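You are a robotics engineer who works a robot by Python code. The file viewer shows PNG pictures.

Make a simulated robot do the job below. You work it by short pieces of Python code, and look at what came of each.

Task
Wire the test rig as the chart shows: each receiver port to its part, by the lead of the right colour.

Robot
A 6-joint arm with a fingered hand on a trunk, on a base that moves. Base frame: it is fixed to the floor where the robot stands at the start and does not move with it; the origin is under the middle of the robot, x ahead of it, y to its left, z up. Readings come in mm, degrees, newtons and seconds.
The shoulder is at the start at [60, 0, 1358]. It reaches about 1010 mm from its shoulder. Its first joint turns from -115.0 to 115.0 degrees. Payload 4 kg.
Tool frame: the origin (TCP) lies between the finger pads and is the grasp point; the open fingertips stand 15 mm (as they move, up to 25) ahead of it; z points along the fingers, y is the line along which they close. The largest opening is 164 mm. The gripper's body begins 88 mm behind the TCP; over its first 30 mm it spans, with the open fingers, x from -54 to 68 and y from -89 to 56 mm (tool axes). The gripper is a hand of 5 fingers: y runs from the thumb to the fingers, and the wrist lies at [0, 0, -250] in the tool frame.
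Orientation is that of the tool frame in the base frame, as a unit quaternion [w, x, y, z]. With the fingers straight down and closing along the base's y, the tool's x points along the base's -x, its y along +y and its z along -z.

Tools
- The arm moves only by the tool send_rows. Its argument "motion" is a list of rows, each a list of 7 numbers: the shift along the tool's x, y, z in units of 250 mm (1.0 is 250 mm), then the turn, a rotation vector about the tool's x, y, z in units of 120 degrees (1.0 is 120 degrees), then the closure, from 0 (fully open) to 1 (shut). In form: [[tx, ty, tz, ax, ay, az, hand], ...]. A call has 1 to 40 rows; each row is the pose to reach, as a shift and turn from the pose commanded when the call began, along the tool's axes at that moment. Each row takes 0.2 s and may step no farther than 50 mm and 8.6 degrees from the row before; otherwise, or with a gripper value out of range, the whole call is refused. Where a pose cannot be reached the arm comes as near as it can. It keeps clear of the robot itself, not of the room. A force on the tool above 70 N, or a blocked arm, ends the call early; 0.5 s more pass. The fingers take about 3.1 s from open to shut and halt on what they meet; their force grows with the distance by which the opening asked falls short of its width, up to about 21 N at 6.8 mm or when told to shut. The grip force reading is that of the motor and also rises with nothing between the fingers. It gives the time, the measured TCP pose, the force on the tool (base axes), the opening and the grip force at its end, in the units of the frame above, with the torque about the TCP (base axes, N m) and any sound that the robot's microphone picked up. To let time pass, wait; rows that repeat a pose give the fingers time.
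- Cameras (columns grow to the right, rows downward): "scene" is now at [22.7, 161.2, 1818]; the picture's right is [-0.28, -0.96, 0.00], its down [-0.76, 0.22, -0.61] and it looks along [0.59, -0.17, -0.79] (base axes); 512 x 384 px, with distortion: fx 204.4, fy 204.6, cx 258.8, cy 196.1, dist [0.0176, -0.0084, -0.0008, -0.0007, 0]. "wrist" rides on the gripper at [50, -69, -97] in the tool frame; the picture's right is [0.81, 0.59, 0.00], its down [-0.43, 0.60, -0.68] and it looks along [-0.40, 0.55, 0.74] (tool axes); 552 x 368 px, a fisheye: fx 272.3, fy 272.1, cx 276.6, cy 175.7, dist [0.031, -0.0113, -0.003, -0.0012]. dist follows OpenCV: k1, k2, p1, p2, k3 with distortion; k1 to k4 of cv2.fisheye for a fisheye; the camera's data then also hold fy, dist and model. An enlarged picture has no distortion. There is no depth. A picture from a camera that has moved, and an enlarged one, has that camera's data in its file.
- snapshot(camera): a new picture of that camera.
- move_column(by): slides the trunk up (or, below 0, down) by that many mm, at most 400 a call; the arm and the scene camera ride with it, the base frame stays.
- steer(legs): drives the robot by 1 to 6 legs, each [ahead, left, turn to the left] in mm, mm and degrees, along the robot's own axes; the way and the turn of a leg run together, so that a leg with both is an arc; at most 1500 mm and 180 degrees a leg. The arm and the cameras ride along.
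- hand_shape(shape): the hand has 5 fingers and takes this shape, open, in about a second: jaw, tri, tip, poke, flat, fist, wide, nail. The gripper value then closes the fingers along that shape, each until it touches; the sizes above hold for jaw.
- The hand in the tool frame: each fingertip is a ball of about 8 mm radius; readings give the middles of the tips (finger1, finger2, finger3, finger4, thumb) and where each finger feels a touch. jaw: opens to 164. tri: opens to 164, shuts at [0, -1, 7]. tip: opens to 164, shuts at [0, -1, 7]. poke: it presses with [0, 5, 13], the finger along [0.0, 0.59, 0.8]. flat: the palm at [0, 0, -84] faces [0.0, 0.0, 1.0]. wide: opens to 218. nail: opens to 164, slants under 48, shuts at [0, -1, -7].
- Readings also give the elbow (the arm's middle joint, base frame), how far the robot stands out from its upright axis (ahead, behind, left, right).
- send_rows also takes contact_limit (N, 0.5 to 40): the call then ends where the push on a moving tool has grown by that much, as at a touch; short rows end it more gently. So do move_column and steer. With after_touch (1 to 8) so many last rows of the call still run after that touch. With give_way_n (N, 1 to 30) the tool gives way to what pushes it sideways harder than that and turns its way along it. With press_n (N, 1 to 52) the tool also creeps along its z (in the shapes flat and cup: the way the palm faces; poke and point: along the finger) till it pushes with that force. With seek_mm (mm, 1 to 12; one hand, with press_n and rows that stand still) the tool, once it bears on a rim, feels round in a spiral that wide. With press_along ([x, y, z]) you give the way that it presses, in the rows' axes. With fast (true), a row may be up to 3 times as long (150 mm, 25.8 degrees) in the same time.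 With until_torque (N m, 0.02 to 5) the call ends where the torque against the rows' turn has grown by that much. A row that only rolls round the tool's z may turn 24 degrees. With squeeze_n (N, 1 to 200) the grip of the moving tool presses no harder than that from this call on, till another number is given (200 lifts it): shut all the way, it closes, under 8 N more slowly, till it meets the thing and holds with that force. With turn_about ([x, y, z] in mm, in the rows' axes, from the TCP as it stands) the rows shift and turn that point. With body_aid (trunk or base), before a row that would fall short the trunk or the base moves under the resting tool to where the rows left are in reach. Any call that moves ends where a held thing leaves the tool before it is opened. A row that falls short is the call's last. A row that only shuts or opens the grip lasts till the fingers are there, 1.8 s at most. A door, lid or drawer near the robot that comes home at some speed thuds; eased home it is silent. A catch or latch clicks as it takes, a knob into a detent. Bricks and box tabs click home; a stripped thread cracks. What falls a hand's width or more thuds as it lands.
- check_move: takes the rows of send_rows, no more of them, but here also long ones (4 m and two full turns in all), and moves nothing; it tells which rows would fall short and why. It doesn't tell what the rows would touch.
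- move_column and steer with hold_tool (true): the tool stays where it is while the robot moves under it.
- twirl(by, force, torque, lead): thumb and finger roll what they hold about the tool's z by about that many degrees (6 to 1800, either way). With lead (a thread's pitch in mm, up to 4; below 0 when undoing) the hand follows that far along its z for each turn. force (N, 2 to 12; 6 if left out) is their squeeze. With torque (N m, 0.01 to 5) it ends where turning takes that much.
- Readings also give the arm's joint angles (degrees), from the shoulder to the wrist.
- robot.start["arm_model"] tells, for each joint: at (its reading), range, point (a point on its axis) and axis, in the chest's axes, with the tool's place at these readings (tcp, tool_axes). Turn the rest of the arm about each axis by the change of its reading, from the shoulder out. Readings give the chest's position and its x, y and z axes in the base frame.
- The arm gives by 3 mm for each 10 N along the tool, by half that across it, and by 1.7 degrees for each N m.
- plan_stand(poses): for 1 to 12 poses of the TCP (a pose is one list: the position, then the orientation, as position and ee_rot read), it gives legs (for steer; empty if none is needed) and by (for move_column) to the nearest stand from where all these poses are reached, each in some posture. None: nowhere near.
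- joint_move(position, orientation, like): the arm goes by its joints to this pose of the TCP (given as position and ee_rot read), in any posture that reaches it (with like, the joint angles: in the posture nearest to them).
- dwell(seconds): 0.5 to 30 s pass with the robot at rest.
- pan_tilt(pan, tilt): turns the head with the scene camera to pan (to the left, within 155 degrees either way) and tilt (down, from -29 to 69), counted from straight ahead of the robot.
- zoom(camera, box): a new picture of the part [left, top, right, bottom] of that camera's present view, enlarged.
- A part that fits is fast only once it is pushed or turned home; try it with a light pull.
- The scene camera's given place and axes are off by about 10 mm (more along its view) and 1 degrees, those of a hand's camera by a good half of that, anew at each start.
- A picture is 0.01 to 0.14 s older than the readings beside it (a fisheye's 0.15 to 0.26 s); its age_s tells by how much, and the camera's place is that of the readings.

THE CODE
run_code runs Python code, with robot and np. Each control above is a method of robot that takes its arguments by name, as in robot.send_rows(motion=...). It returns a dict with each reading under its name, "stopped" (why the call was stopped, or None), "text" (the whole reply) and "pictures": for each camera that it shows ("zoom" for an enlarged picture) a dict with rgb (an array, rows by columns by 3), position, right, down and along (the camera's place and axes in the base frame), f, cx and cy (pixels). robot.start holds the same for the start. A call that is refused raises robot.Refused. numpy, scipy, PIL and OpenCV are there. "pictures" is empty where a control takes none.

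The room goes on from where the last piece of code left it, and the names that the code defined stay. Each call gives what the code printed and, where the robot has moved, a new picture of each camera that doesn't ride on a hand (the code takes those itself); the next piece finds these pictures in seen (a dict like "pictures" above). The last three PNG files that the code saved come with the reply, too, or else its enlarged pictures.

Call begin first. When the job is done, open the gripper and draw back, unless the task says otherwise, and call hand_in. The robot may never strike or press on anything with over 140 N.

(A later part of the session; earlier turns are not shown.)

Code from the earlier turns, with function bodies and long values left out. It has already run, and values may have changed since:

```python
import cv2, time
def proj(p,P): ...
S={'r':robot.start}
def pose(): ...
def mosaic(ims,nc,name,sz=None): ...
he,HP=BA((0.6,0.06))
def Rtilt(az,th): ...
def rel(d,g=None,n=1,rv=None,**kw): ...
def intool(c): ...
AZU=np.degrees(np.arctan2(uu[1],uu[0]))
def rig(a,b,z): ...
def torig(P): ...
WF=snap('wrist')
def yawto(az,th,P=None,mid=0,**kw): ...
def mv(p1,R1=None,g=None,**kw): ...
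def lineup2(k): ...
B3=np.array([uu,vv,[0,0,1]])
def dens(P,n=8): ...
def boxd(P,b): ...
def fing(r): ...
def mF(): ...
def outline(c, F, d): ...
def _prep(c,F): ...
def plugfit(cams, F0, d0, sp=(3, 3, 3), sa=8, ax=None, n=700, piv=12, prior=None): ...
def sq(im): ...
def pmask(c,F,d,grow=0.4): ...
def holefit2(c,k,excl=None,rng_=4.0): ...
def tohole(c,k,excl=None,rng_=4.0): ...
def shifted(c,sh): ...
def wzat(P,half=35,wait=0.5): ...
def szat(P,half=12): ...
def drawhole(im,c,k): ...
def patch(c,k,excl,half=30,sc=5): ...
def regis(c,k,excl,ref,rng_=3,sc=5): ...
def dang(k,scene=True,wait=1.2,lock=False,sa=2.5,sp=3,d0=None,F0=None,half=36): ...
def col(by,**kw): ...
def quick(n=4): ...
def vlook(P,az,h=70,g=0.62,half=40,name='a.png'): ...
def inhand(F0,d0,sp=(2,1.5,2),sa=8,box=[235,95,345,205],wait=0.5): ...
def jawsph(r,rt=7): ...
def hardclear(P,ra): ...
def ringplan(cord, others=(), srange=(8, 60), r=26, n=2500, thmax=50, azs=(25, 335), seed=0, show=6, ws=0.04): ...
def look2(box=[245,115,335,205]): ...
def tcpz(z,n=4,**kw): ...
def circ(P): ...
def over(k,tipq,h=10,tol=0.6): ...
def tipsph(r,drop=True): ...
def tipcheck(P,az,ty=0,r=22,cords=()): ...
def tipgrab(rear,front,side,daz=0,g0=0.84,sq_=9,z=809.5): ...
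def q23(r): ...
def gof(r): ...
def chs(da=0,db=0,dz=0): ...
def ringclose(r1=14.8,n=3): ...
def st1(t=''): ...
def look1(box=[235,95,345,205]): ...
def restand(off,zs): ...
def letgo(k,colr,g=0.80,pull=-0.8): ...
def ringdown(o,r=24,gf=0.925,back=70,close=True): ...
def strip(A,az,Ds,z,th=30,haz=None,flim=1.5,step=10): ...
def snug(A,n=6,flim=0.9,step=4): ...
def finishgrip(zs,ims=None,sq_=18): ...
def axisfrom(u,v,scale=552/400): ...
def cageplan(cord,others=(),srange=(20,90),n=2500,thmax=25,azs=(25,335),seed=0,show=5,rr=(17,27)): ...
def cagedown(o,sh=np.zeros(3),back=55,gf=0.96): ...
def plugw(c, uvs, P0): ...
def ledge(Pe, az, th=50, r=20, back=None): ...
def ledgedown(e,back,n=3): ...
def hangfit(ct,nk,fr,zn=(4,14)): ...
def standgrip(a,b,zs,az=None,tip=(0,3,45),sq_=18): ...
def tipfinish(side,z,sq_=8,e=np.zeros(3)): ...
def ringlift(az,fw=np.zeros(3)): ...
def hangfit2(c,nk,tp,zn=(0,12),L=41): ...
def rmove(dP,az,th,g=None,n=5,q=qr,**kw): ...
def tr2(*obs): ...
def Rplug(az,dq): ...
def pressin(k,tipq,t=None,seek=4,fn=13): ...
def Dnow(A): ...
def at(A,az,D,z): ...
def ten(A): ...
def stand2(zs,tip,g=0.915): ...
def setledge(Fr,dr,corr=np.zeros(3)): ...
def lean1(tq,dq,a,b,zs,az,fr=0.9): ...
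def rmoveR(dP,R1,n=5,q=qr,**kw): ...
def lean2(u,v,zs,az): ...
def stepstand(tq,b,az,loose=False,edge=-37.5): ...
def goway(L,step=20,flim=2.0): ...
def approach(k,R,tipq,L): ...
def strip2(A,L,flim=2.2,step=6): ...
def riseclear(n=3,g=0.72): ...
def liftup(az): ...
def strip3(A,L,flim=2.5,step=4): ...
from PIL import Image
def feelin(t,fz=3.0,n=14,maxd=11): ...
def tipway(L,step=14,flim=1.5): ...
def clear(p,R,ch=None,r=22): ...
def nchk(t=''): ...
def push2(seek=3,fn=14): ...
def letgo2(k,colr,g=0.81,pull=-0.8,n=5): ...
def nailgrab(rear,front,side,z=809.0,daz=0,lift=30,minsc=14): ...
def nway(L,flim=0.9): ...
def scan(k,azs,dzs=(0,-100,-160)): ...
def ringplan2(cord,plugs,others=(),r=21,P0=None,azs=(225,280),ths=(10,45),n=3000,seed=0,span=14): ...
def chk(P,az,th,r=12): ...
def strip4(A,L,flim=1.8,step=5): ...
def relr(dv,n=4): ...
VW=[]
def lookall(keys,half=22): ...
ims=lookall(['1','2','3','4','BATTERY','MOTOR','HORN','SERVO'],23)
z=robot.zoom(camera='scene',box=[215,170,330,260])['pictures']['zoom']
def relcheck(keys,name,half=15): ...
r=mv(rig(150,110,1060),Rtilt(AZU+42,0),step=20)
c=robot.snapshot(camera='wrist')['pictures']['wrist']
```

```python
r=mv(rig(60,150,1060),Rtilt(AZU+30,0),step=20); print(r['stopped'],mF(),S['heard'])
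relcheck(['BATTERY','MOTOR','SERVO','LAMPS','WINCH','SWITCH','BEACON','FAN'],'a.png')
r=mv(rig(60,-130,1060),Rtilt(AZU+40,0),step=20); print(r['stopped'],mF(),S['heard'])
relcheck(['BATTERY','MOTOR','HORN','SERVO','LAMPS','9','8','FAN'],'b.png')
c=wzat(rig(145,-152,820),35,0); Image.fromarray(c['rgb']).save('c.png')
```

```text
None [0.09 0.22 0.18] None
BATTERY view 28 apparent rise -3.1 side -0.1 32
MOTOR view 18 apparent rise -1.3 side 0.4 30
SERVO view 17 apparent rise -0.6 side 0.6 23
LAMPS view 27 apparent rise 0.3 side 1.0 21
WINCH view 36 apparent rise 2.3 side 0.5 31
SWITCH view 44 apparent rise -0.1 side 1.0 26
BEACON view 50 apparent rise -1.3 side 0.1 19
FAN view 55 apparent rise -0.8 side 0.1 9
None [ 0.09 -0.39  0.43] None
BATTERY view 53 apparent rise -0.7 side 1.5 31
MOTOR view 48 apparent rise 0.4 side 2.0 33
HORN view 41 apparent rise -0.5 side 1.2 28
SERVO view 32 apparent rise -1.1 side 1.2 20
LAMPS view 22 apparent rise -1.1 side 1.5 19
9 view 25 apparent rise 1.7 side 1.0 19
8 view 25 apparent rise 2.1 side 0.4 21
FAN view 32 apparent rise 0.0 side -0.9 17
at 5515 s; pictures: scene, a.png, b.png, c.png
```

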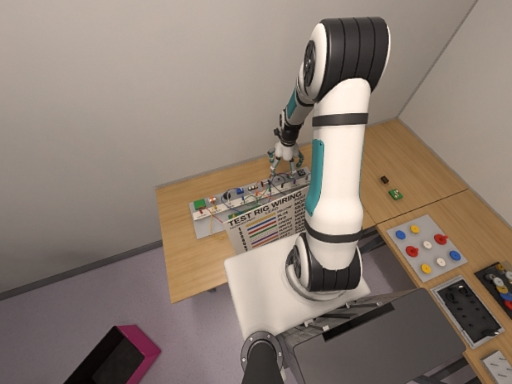

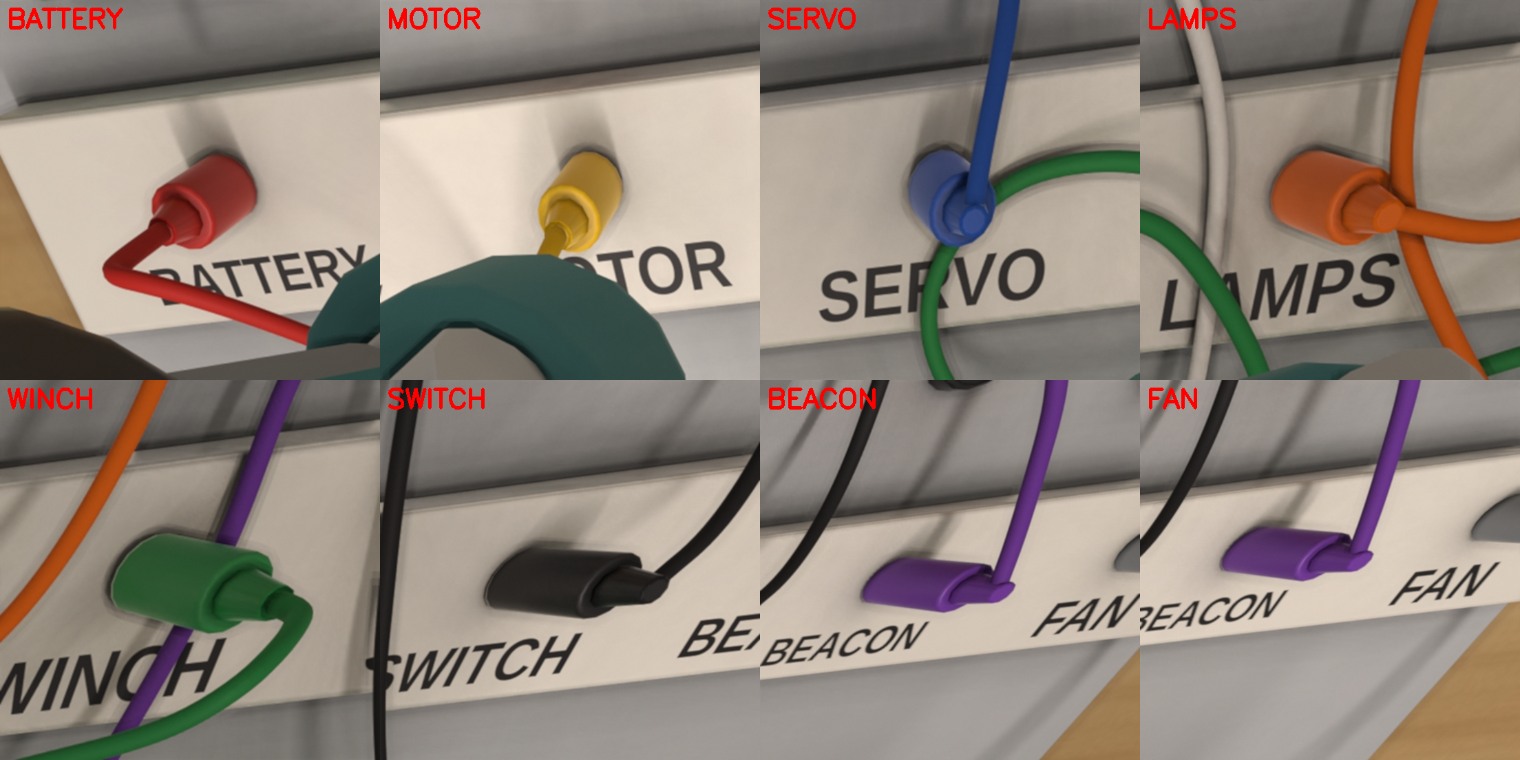

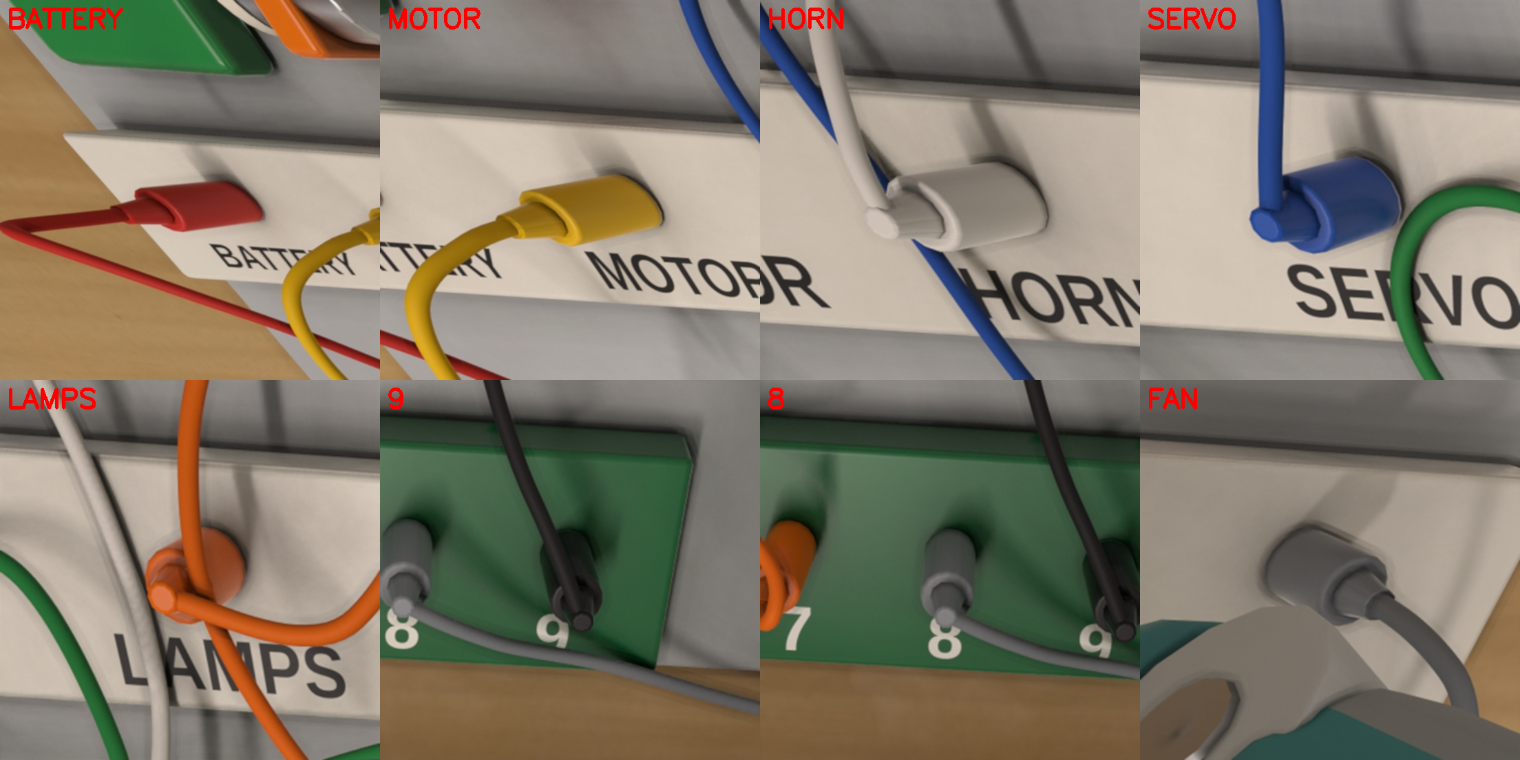

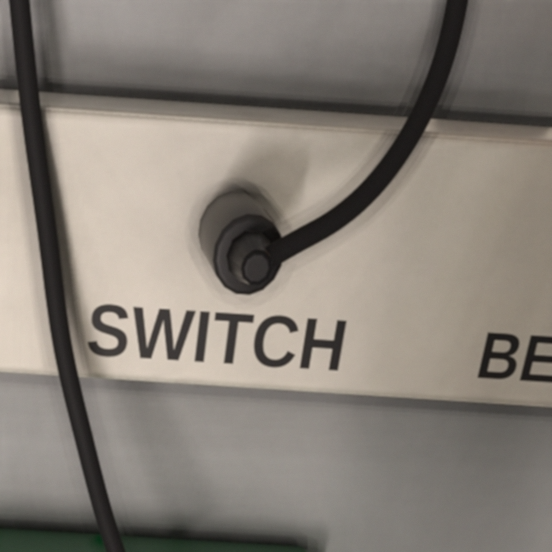

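```python
r=mv(rig(55,-290,1040),Rtilt(AZU+42,0),step=20); print(r['stopped'],mF(),S['heard'])
relcheck(['SERVO','LAMPS','WINCH','SWITCH'],'a.png',half=12)
r=mv(rig(170,-110,1050),Rtilt(AZU+35,0),step=20); print(r['stopped'],mF(),S['heard'])
relcheck(['LAMPS','WINCH','SWITCH','9'],'b.png',half=12)
c=robot.snapshot(camera='wrist')['pictures']['wrist']; Image.fromarray(c['rgb']).resize((1104,736)).save('c.png')
```

```text
None [-0.34  0.05  0.22] None
SERVO view 50 apparent rise 2.4 side -0.1 29
LAMPS view 43 apparent rise 0.2 side -0.0 18
WINCH view 34 apparent rise 2.2 side 0.6 24
SWITCH view 23 apparent rise -0.0 side 0.0 25
None [-0.03 -0.07 -0.24] None
LAMPS view 33 apparent rise 1.1 side 1.3 22
WINCH view 30 apparent rise 1.6 side 1.3 24
SWITCH view 30 apparent rise 0.7 side 1.0 17
9 view 40 apparent rise 1.7 side 1.6 17
at 5522 s; pictures: scene, a.png, b.png, c.png
```

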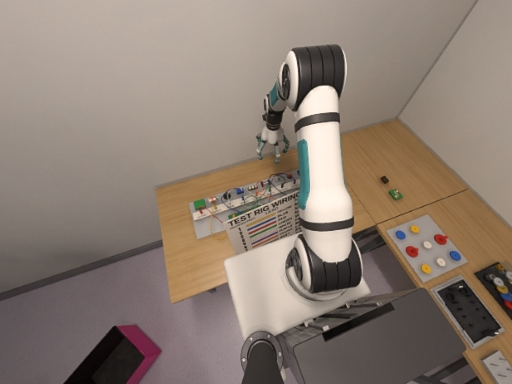

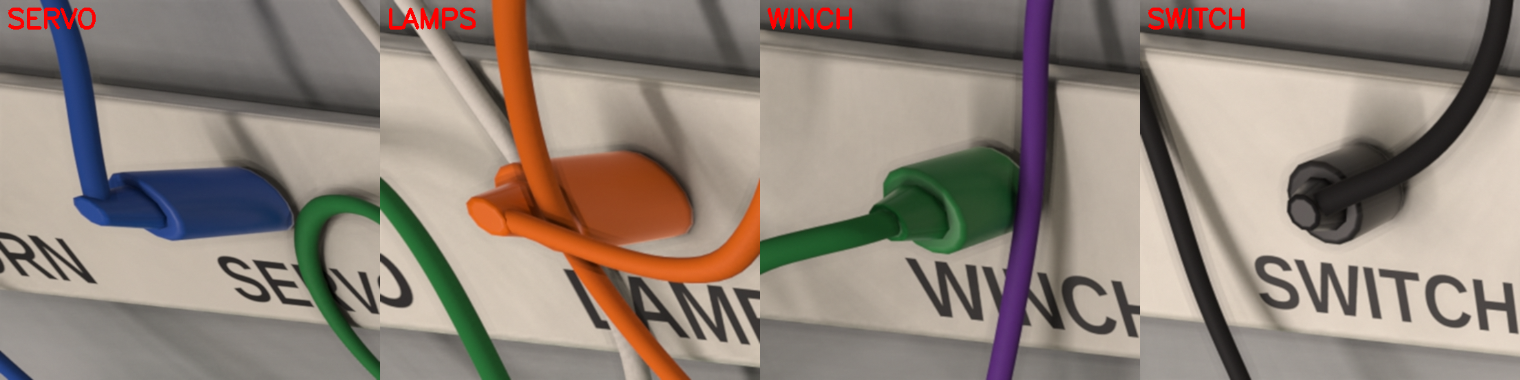

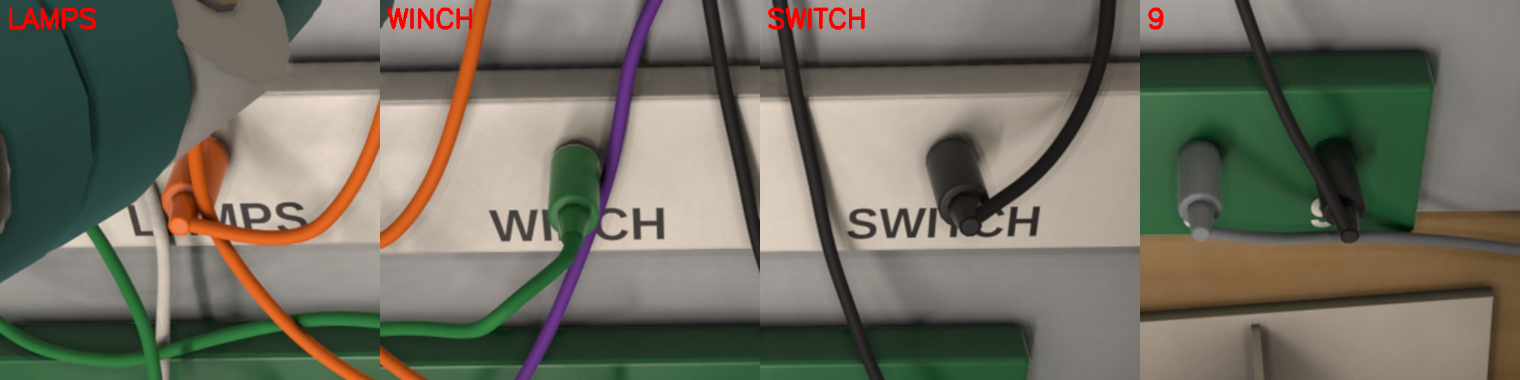

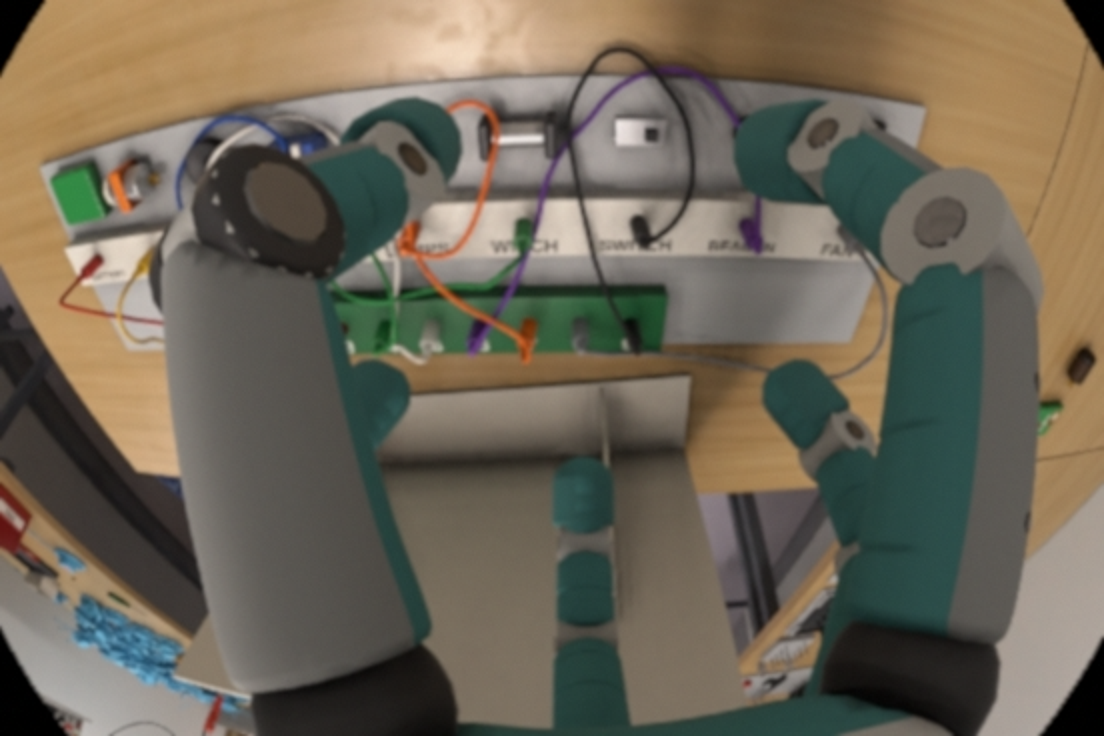

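```python
ct=intool(WF)
def camuv(P,p,R): return proj(ct,R.T@(P-p)).round()
for P in [(-20,-450,845),(0,-450,845),(200,-430,845),(230,-300,845)]:
    for az in (240,260,280,300,340,0,20,40):
        R=Rtilt(AZU+az,0); p=rig(*P); c_=clear(p,R,chs(),r=60)
        print(P,az,'cam',torig(p+R@np.array([50,-69,-97])).round(),camuv(HP['WINCH'],p,R),None if c_ is None else (c_['q'][3:].tolist(),c_['m'],c_['chart'],c_['wall']))
```

```text
(-20, -450, 845) 240 cam [ -98. -485.  942.] [482. 291.] ([0.0, 33.0, -111.0], 48.4, 159.0, 281.0)
(-20, -450, 845) 260 cam [ -81. -509.  942.] [404. 323.] ([0.0, 33.0, -131.0], 41.5, 159.0, 284.0)
(-20, -450, 845) 280 cam [ -57. -527.  942.] [325. 338.] ([0.0, 33.0, -151.0], 21.5, 159.0, 274.0)
(-20, -450, 845) 300 cam [ -29. -535.  942.] [244. 338.] ([0.0, 33.0, -171.0], 1.5, 159.0, 275.0)
(-20, -450, 845) 340 cam [  28. -521.  942.] [ 85. 292.] ([0.0, 33.0, 149.0], 22.5, 159.0, 279.0)
(-20, -450, 845) 0 cam [  49. -500.  942.] [ 11. 241.] ([0.0, 33.0, 129.0], 42.5, 159.0, 273.0)
(-20, -450, 845) 20 cam [  62. -473.  942.] [-50. 166.] ([0.0, 33.0, 109.0], 48.4, 159.0, 269.0)
(-20, -450, 845) 40 cam [  65. -444.  942.] [-80.  65.] ([0.0, 33.0, 89.0], 48.4, 159.0, 266.0)
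(0, -450, 845) 240 cam [ -78. -485.  942.] [492. 284.] ([0.0, 35.0, -109.0], 46.4, 158.0, 261.0)
(0, -450, 845) 260 cam [ -61. -509.  942.] [415. 318.] ([0.0, 35.0, -129.0], 42.9, 158.0, 264.0)
(0, -450, 845) 280 cam [ -37. -527.  942.] [336. 336.] ([0.0, 35.0, -149.0], 22.9, 158.0, 254.0)
(0, -450, 845) 300 cam [  -9. -535.  942.] [256. 338.] ([0.0, 35.0, -169.0], 2.9, 158.0, 255.0)
(0, -450, 845) 340 cam [  48. -521.  942.] [ 97. 297.] ([0.0, 35.0, 151.0], 21.1, 158.0, 259.0)
(0, -450, 845) 0 cam [  69. -500.  942.] [ 22. 249.] ([0.0, 35.0, 131.0], 41.1, 158.0, 253.0)
(0, -450, 845) 20 cam [  82. -473.  942.] [-42. 178.] ([0.0, 35.0, 111.0], 46.4, 158.0, 249.0)
(0, -450, 845) 40 cam [  85. -444.  942.] [-78.  81.] ([0.0, 35.0, 91.0], 46.4, 158.0, 246.0)
(200, -430, 845) 240 cam [ 122. -465.  942.] [593. 191.] None
(200, -430, 845) 260 cam [ 139. -489.  942.] [530. 257.] None
(200, -430, 845) 280 cam [ 163. -507.  942.] [456. 301.] None
(200, -430, 845) 300 cam [ 191. -515.  942.] [378. 327.] None
(200, -430, 845) 340 cam [ 248. -501.  942.] [220. 333.] None
(200, -430, 845) 0 cam [ 269. -480.  942.] [141. 313.] None
(200, -430, 845) 20 cam [ 282. -453.  942.] [ 64. 277.] None
(200, -430, 845) 40 cam [ 285. -424.  942.] [ -7. 219.] None
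(230, -300, 845) 240 cam [ 152. -335.  942.] [595. 127.] ([0.0, 55.0, -86.0], 25.5, 123.0, 31.0)
(230, -300, 845) 260 cam [ 169. -359.  942.] [549. 203.] ([0.0, 55.0, -106.0], 25.5, 123.0, 34.0)
(230, -300, 845) 280 cam [ 193. -377.  942.] [489. 257.] ([0.0, 55.0, -126.0], 25.5, 123.0, 24.0)
(230, -300, 845) 300 cam [ 221. -385.  942.] [422. 292.] ([0.0, 55.0, -146.0], 25.5, 123.0, 25.0)
(230, -300, 845) 340 cam [ 278. -371.  942.] [281. 318.] ([0.0, 55.0, 174.0], -1.6, 123.0, 29.0)
(230, -300, 845) 0 cam [ 299. -350.  942.] [210. 311.] ([0.0, 55.0, 154.0], 18.4, 123.0, 23.0)
(230, -300, 845) 20 cam [ 312. -323.  942.] [139. 290.] ([0.0, 55.0, 134.0], 25.5, 123.0, 19.0)
(230, -300, 845) 40 cam [ 315. -294.  942.] [ 71. 252.] ([0.0, 55.0, 114.0], 25.5, 123.0, 16.0)
at 5522 s; pictures: none, as the robot has not moved
```

```python
S['heard']=None
r=mv(rig(60,-430,1060),Rtilt(AZU+40,0),step=25); print(r['stopped'],mF())
r=yawto(270,0,rig(20,-460,1040)); print(r['stopped'],mF(),S['r']['joints'] if 'joints' in S['r'] else '')
r=mv(rig(-15,-465,930),Rtilt(AZU+270,0),step=20); print(r['stopped'],mF())
c=robot.snapshot(camera='wrist')['pictures']['wrist']; Image.fromarray(c['rgb']).resize((1104,736)).save('c.png')
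```

```text
None [ 0.07 -0.06 -0.23]
None [ 0.25 -0.11  0.26] 
None [-0.34  0.27 -0.37]
at 5538 s; pictures: scene, c.png
```

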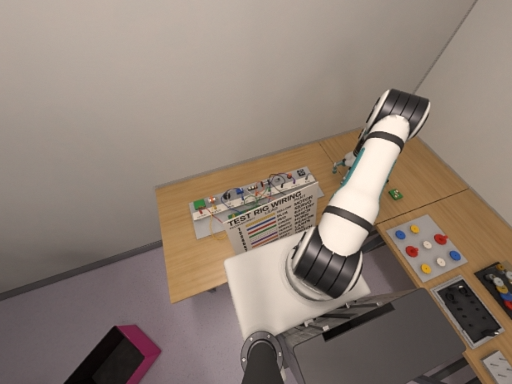

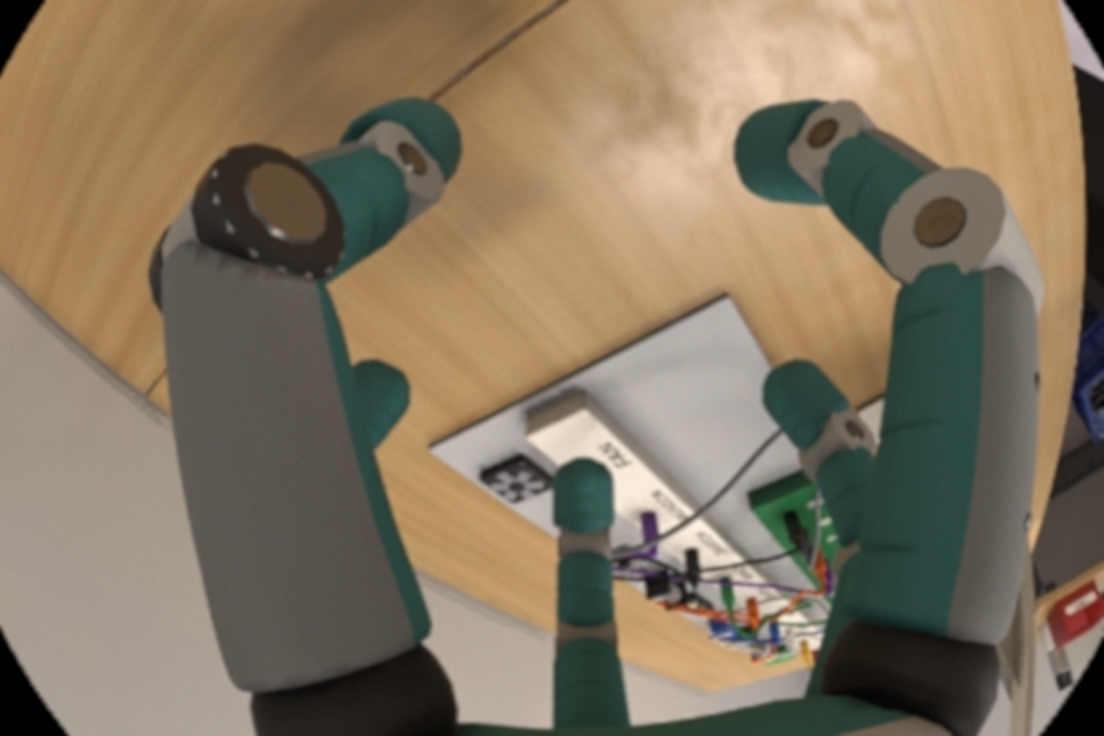

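```python
r=rel(B3.T@np.array([-10,-5,-75.]),n=15,contact_limit=2.5); print(r['stopped'],mF(),torig(pose()[0]))
ims=[]
for k in ['BEACON','SWITCH','WINCH','LAMPS','SERVO','HORN']:
    c=wzat(HP[k]+[0,0,10],12,0); im=np.ascontiguousarray(c['rgb'][::-1,::-1].copy()); cv2.putText(im,k,(10,40),0,1.3,(255,0,0),3); ims.append(im); print(k,c['f'])
mosaic(ims,3,'a.png',(520,520))
```

```text
None [-0.12  0.03 -0.26] [ -26.05 -469.04  854.9 ]
BEACON 2059.2
SWITCH 2059.2
WINCH 2059.2
LAMPS 2059.2
SERVO 2059.2
HORN 2059.2
at 5542 s; pictures: scene, a.png
```

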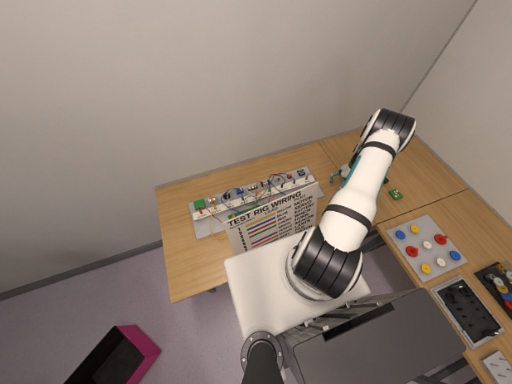

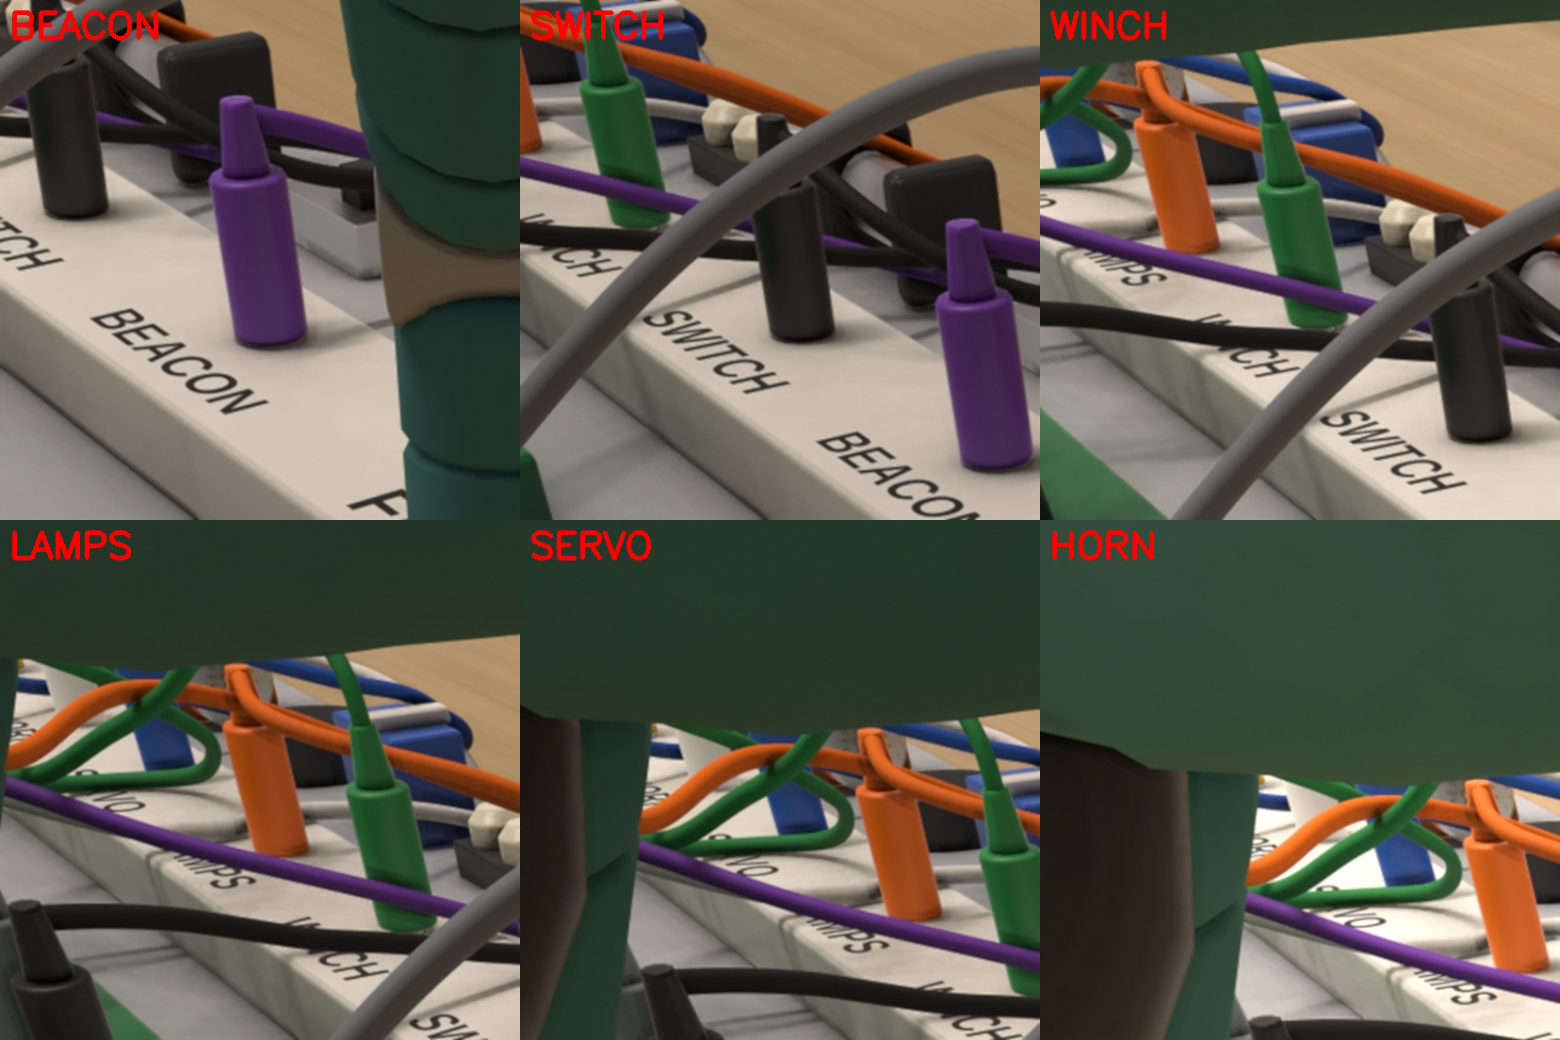

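```python
c=wzat(HP['WINCH']+[0,0,10],12,0); CW=c
out=[]
for k in ['SWITCH','WINCH','LAMPS','SERVO']:
    uv=proj(c,HP[k]+[0,0,12]); u,v=uv.round().astype(int); sc=5
    pad=np.pad(c['rgb'],((150,150),(150,150),(0,0)),mode='edge'); im=cv2.resize(pad[v+150-90:v+150+90,u+150-45:u+150+45],None,fx=sc,fy=sc,interpolation=cv2.INTER_CUBIC)
    for h in (0,24):
        th=np.linspace(0,2*np.pi,40); P=HP[k]+np.c_[6*np.cos(th),6*np.sin(th),np.full(40,h)]
        q=(proj(c,P)-[u-45,v-90]+0.5)*sc
        for x,y in q: cv2.circle(im,(int(x),int(y)),1,(0,255,255),-1)
    out.append(np.ascontiguousarray(im[::-1,::-1])); print(k,np.linalg.norm(proj(c,HP[k]+[0,0,1])-proj(c,HP[k]))*sc)
Image.fromarray(np.hstack(out[:3])).save('a.png')
```

```text
SWITCH 31.599595293137057
WINCH 29.717452359747906
LAMPS 28.002601951978114
SERVO 26.442168004667156
at 5542 s; pictures: a.png
```

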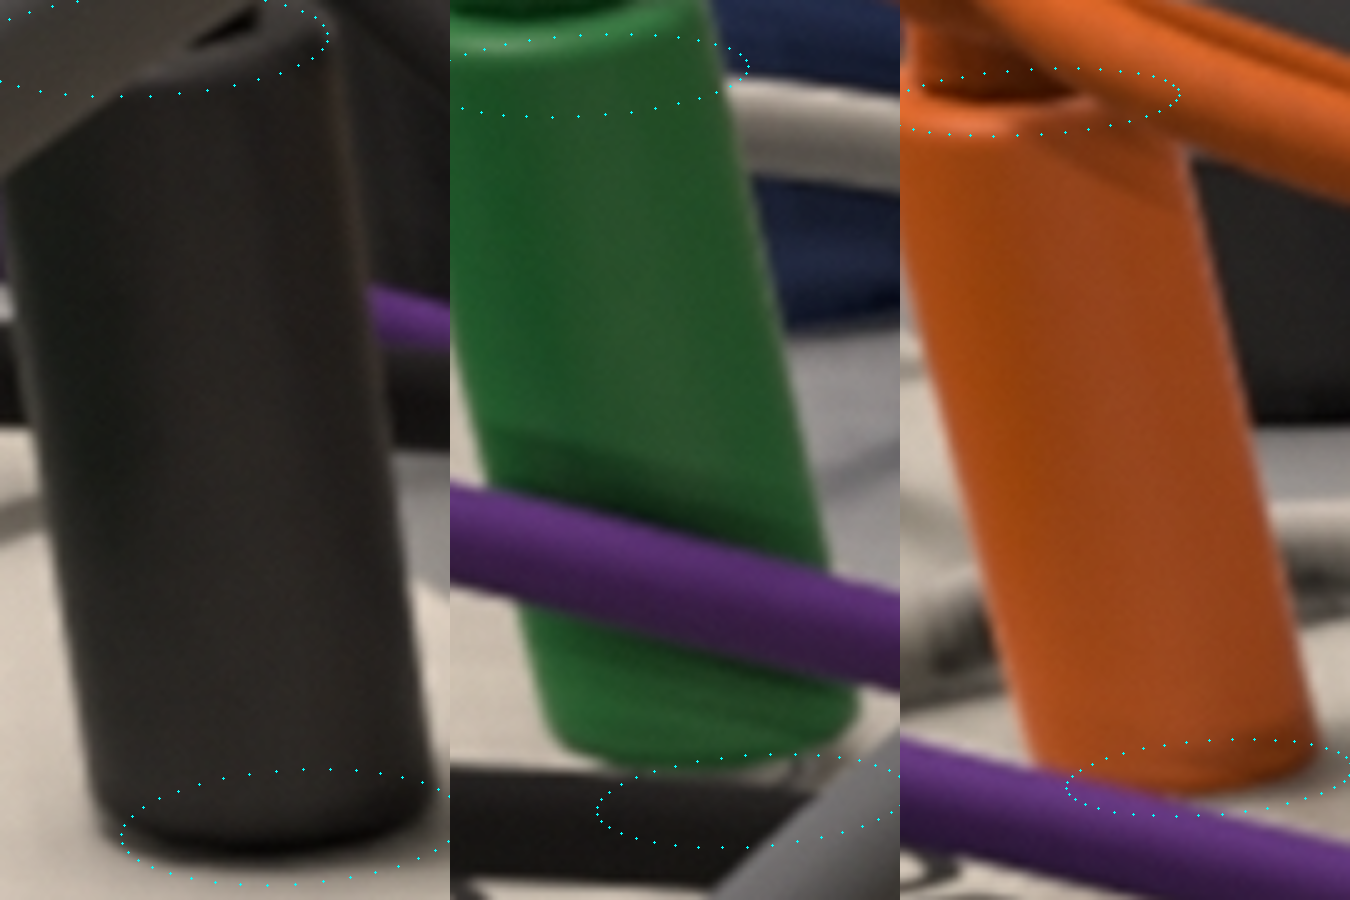

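```python
def crop(k,c=None,sc=2.6,hw=40,hh=105):
    if c is None: c=wzat(HP[k]+[0,0,12],12,0)
    u0=proj(c,HP[k]); u1=proj(c,HP[k]+[0,0,24]); ey=(u0-u1); L=np.linalg.norm(ey); ey/=L; ex=np.array([ey[1],-ey[0]]); s=L/24/13.0   # 13 px per mm of height
    Wd,Ht=250,520; X,Y=np.meshgrid(np.arange(Wd)-Wd/2,np.arange(Ht)-(Ht-80)); 
    mx=(u0[0]+(X*ex[0]+Y*ey[0])*s).astype(np.float32); my=(u0[1]+(X*ex[1]+Y*ey[1])*s).astype(np.float32)
    im=np.ascontiguousarray(cv2.remap(c['rgb'],mx,my,cv2.INTER_CUBIC))
    for h in (0,24):
        th=np.linspace(0,2*np.pi,36); P=HP[k]+np.c_[6*np.cos(th),6*np.sin(th),np.full(36,h)]; q=(proj(c,P)-u0)/s
        for x,y in zip(q@ex+Wd/2,q@ey+Ht-80): cv2.circle(im,(int(round(x)),int(round(y))),1,(0,255,255),-1)
    cv2.putText(im,k,(5,22),0,0.7,(255,0,0),2); return im
def row(keys,name,nc=6):
    ims=[crop(k) for k in keys]
    while len(ims)%nc: ims.append(np.zeros_like(ims[0]))
    mosaic(ims,nc,name)
r=mv(rig(130,-455,875),Rtilt(AZU+275,0),step=15); print(r['stopped'],mF(),S['heard'])
print({k:camuv(HP[k],*pose()).tolist() for k in ['9','5','1','FAN','WINCH']})
c=robot.snapshot(camera='wrist')['pictures']['wrist']; Image.fromarray(c['rgb']).resize((1104,736)).save('c.png')
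```

```text
None [ 0.27  0.28 -0.17] None
{'9': [479.0, 256.0], '5': [473.0, 290.0], '1': [468.0, 310.0], 'FAN': [406.0, 224.0], 'WINCH': [427.0, 294.0]}
at 5545 s; pictures: scene, c.png
```

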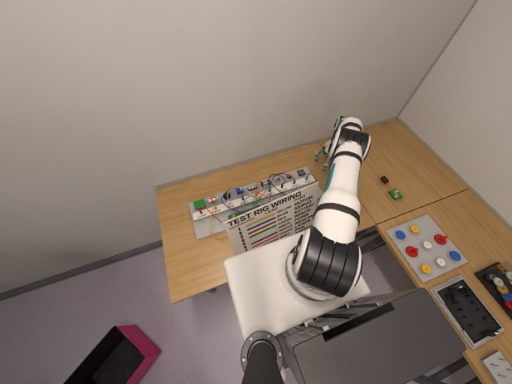

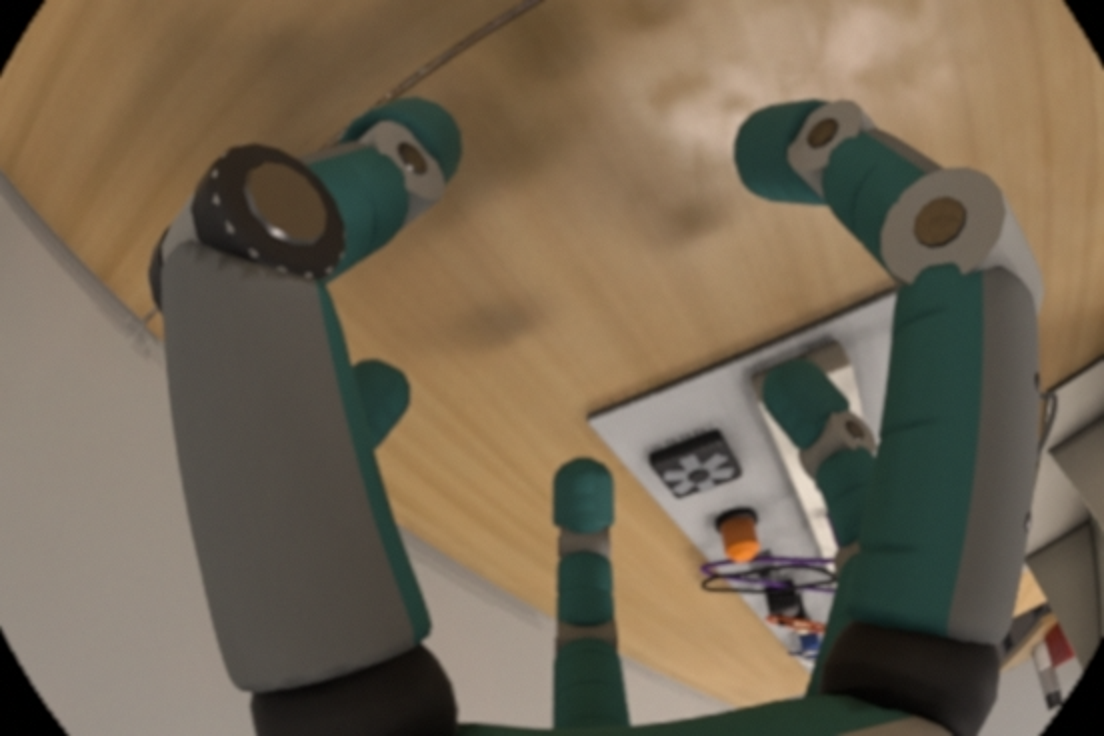

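```python
r=mv(rig(140,-455,880),Rtilt(AZU+305,0),step=15); print(r['stopped'],mF(),S['heard'])
print({k:camuv(HP[k],*pose()).tolist() for k in ['9','5','1','FAN','WINCH']})
c=robot.snapshot(camera='wrist')['pictures']['wrist']; Image.fromarray(c['rgb']).resize((1104,736)).save('c.png')
row(['9','8','7','6','5','4','3','2','1','FAN','BEACON','SWITCH'],'a.png')
```

```text
None [ 0.07  0.26 -0.31] None
{'9': [381.0, 297.0], '5': [359.0, 325.0], '1': [345.0, 342.0], 'FAN': [343.0, 247.0], 'WINCH': [321.0, 317.0]}
at 5547 s; pictures: scene, c.png, a.png
```

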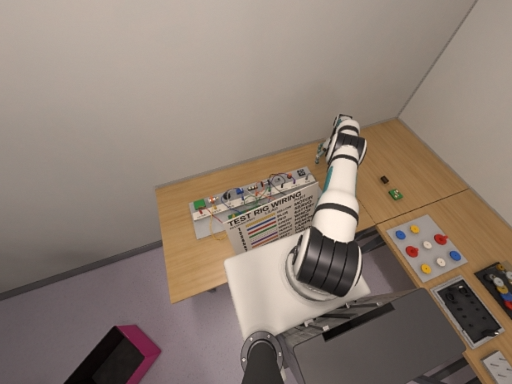

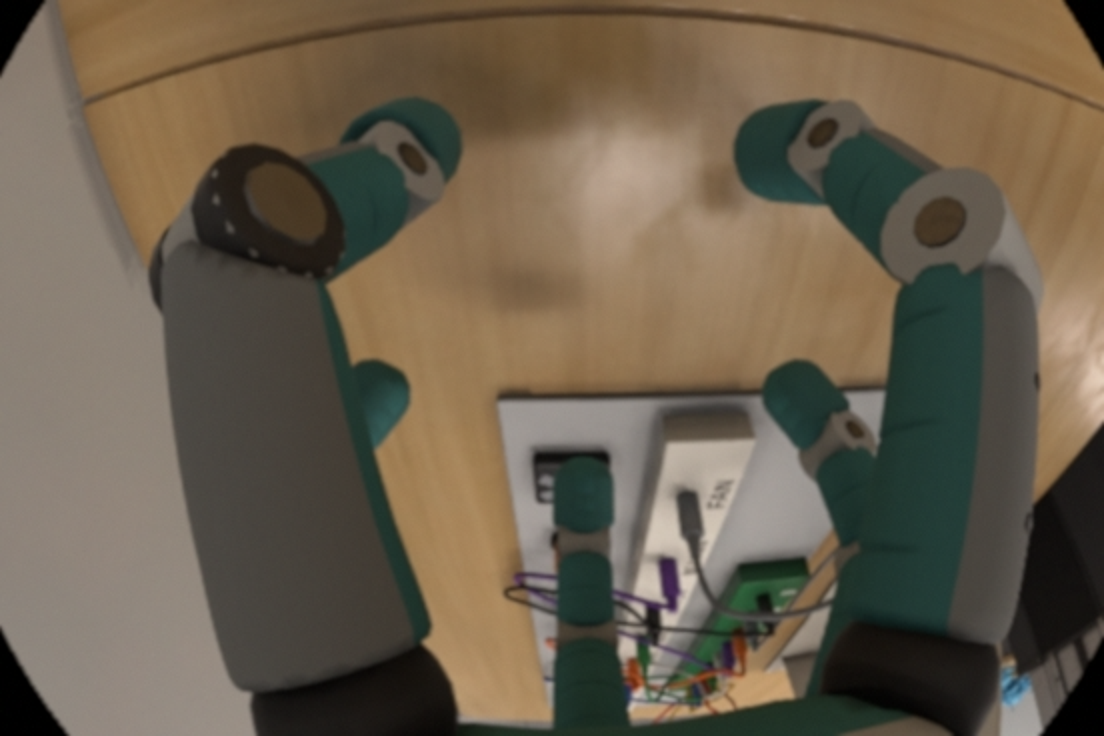

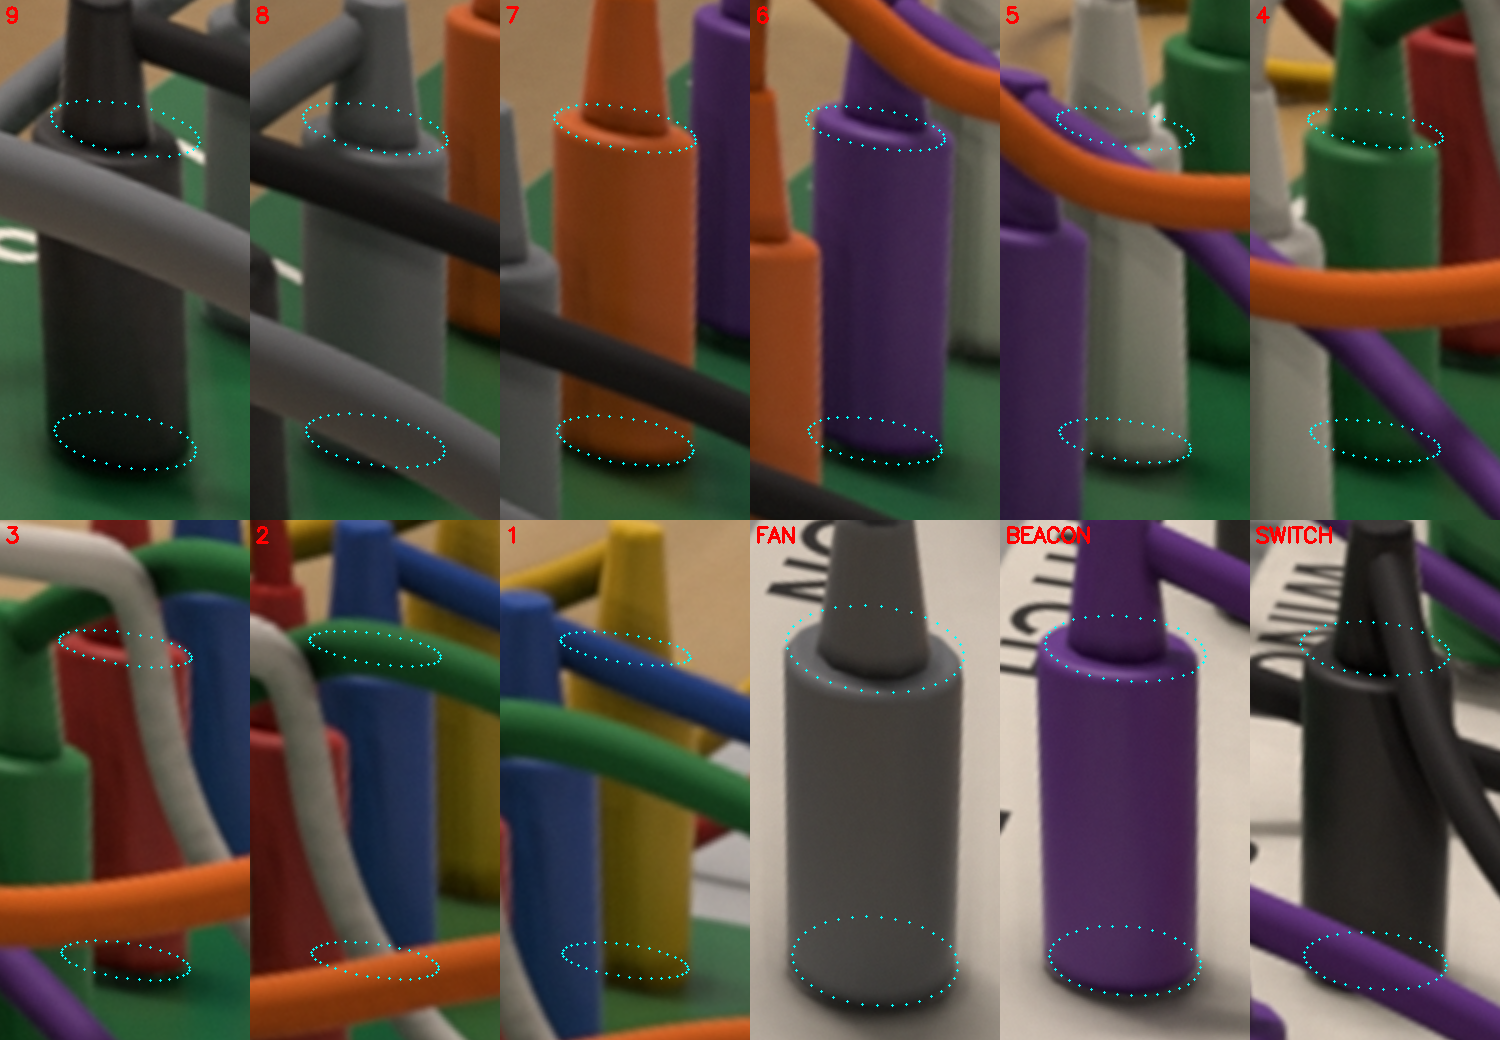

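```python
S['heard']=None
r=rel([0,0,185],n=12,contact_limit=None) if False else mv(rig(130,-455,1065),step=20); print(r['stopped'],mF())
r=yawto(170,0,rig(110,-430,1065)); print(r['stopped'],mF())
for P,az in [((110,0,1070),140),((90,300,1070),125),((0,480,1060),125),((-30,480,880),125)]:
    print(P,clear(rig(*P),Rtilt(AZU+az,0),chs(),r=60))
r=mv(rig(110,0,1070),Rtilt(AZU+140,0),step=30); print(r['stopped'],mF())
r=mv(rig(90,300,1070),Rtilt(AZU+125,0),step=30); print(r['stopped'],mF())
r=mv(rig(0,480,1040),Rtilt(AZU+125,0),step=30); print(r['stopped'],mF(),S['heard'])
c=robot.snapshot(camera='wrist')['pictures']['wrist']; Image.fromarray(c['rgb']).resize((1104,736)).save('c.png')
```

```text
None [-0.13 -0.16 -0.03]
None [ 0.03  0.09 -0.39]
(110, 0, 1070) {'q': array([  1.,  35., 107.,   0.,  37.,  39.]), 'm': 39.9, 'chart': 128.0, 'wall': 143.0, 'table': 255.0}
(90, 300, 1070) {'q': array([-30.,  42.,  94.,   0.,  43.,  85.]), 'm': 37.7, 'chart': 138.0, 'wall': 168.0, 'table': 255.0}
(0, 480, 1060) {'q': array([-49.,  49.,  83.,   0.,  48., 104.]), 'm': 33.2, 'chart': 214.0, 'wall': 258.0, 'table': 245.0}
(-30, 480, 880) {'q': array([-52.,  69.,  78.,   0.,  34., 107.]), 'm': 47.3, 'chart': 218.0, 'wall': 288.0, 'table': 65.0}
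None [ 0.    0.06 -0.05]
None [-0.09  0.11 -0.08]
None [-0.47 -0.24  0.22] None
at 5566 s; pictures: scene, c.png
```

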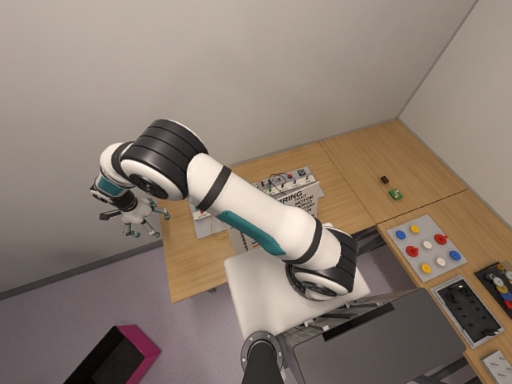

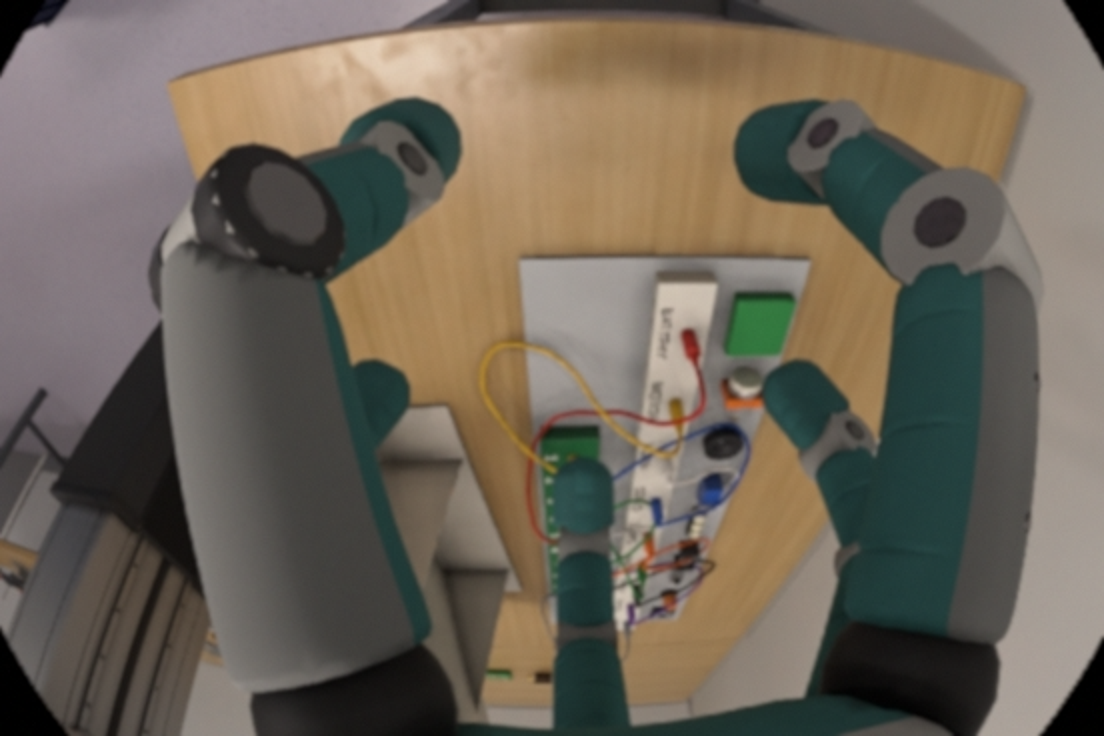

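```python
r=mv(rig(-40,475,880),Rtilt(AZU+123,0),step=20); print(r['stopped'],mF(),S['heard'])
print({k:camuv(HP[k],*pose()).tolist() for k in ['BATTERY','SERVO','WINCH']})
row(['BATTERY','MOTOR','HORN','SERVO','LAMPS','WINCH'],'a.png')
c=wzat(HP['HORN']+[0,0,12],25,0); Image.fromarray(c['rgb'][::-1,::-1]).resize((900,900)).save('b.png')
```

```text
None [ 0.04 -0.02 -0.04] None
{'BATTERY': [402.0, 250.0], 'SERVO': [363.0, 315.0], 'WINCH': [348.0, 336.0]}
at 5569 s; pictures: scene, a.png, b.png
```

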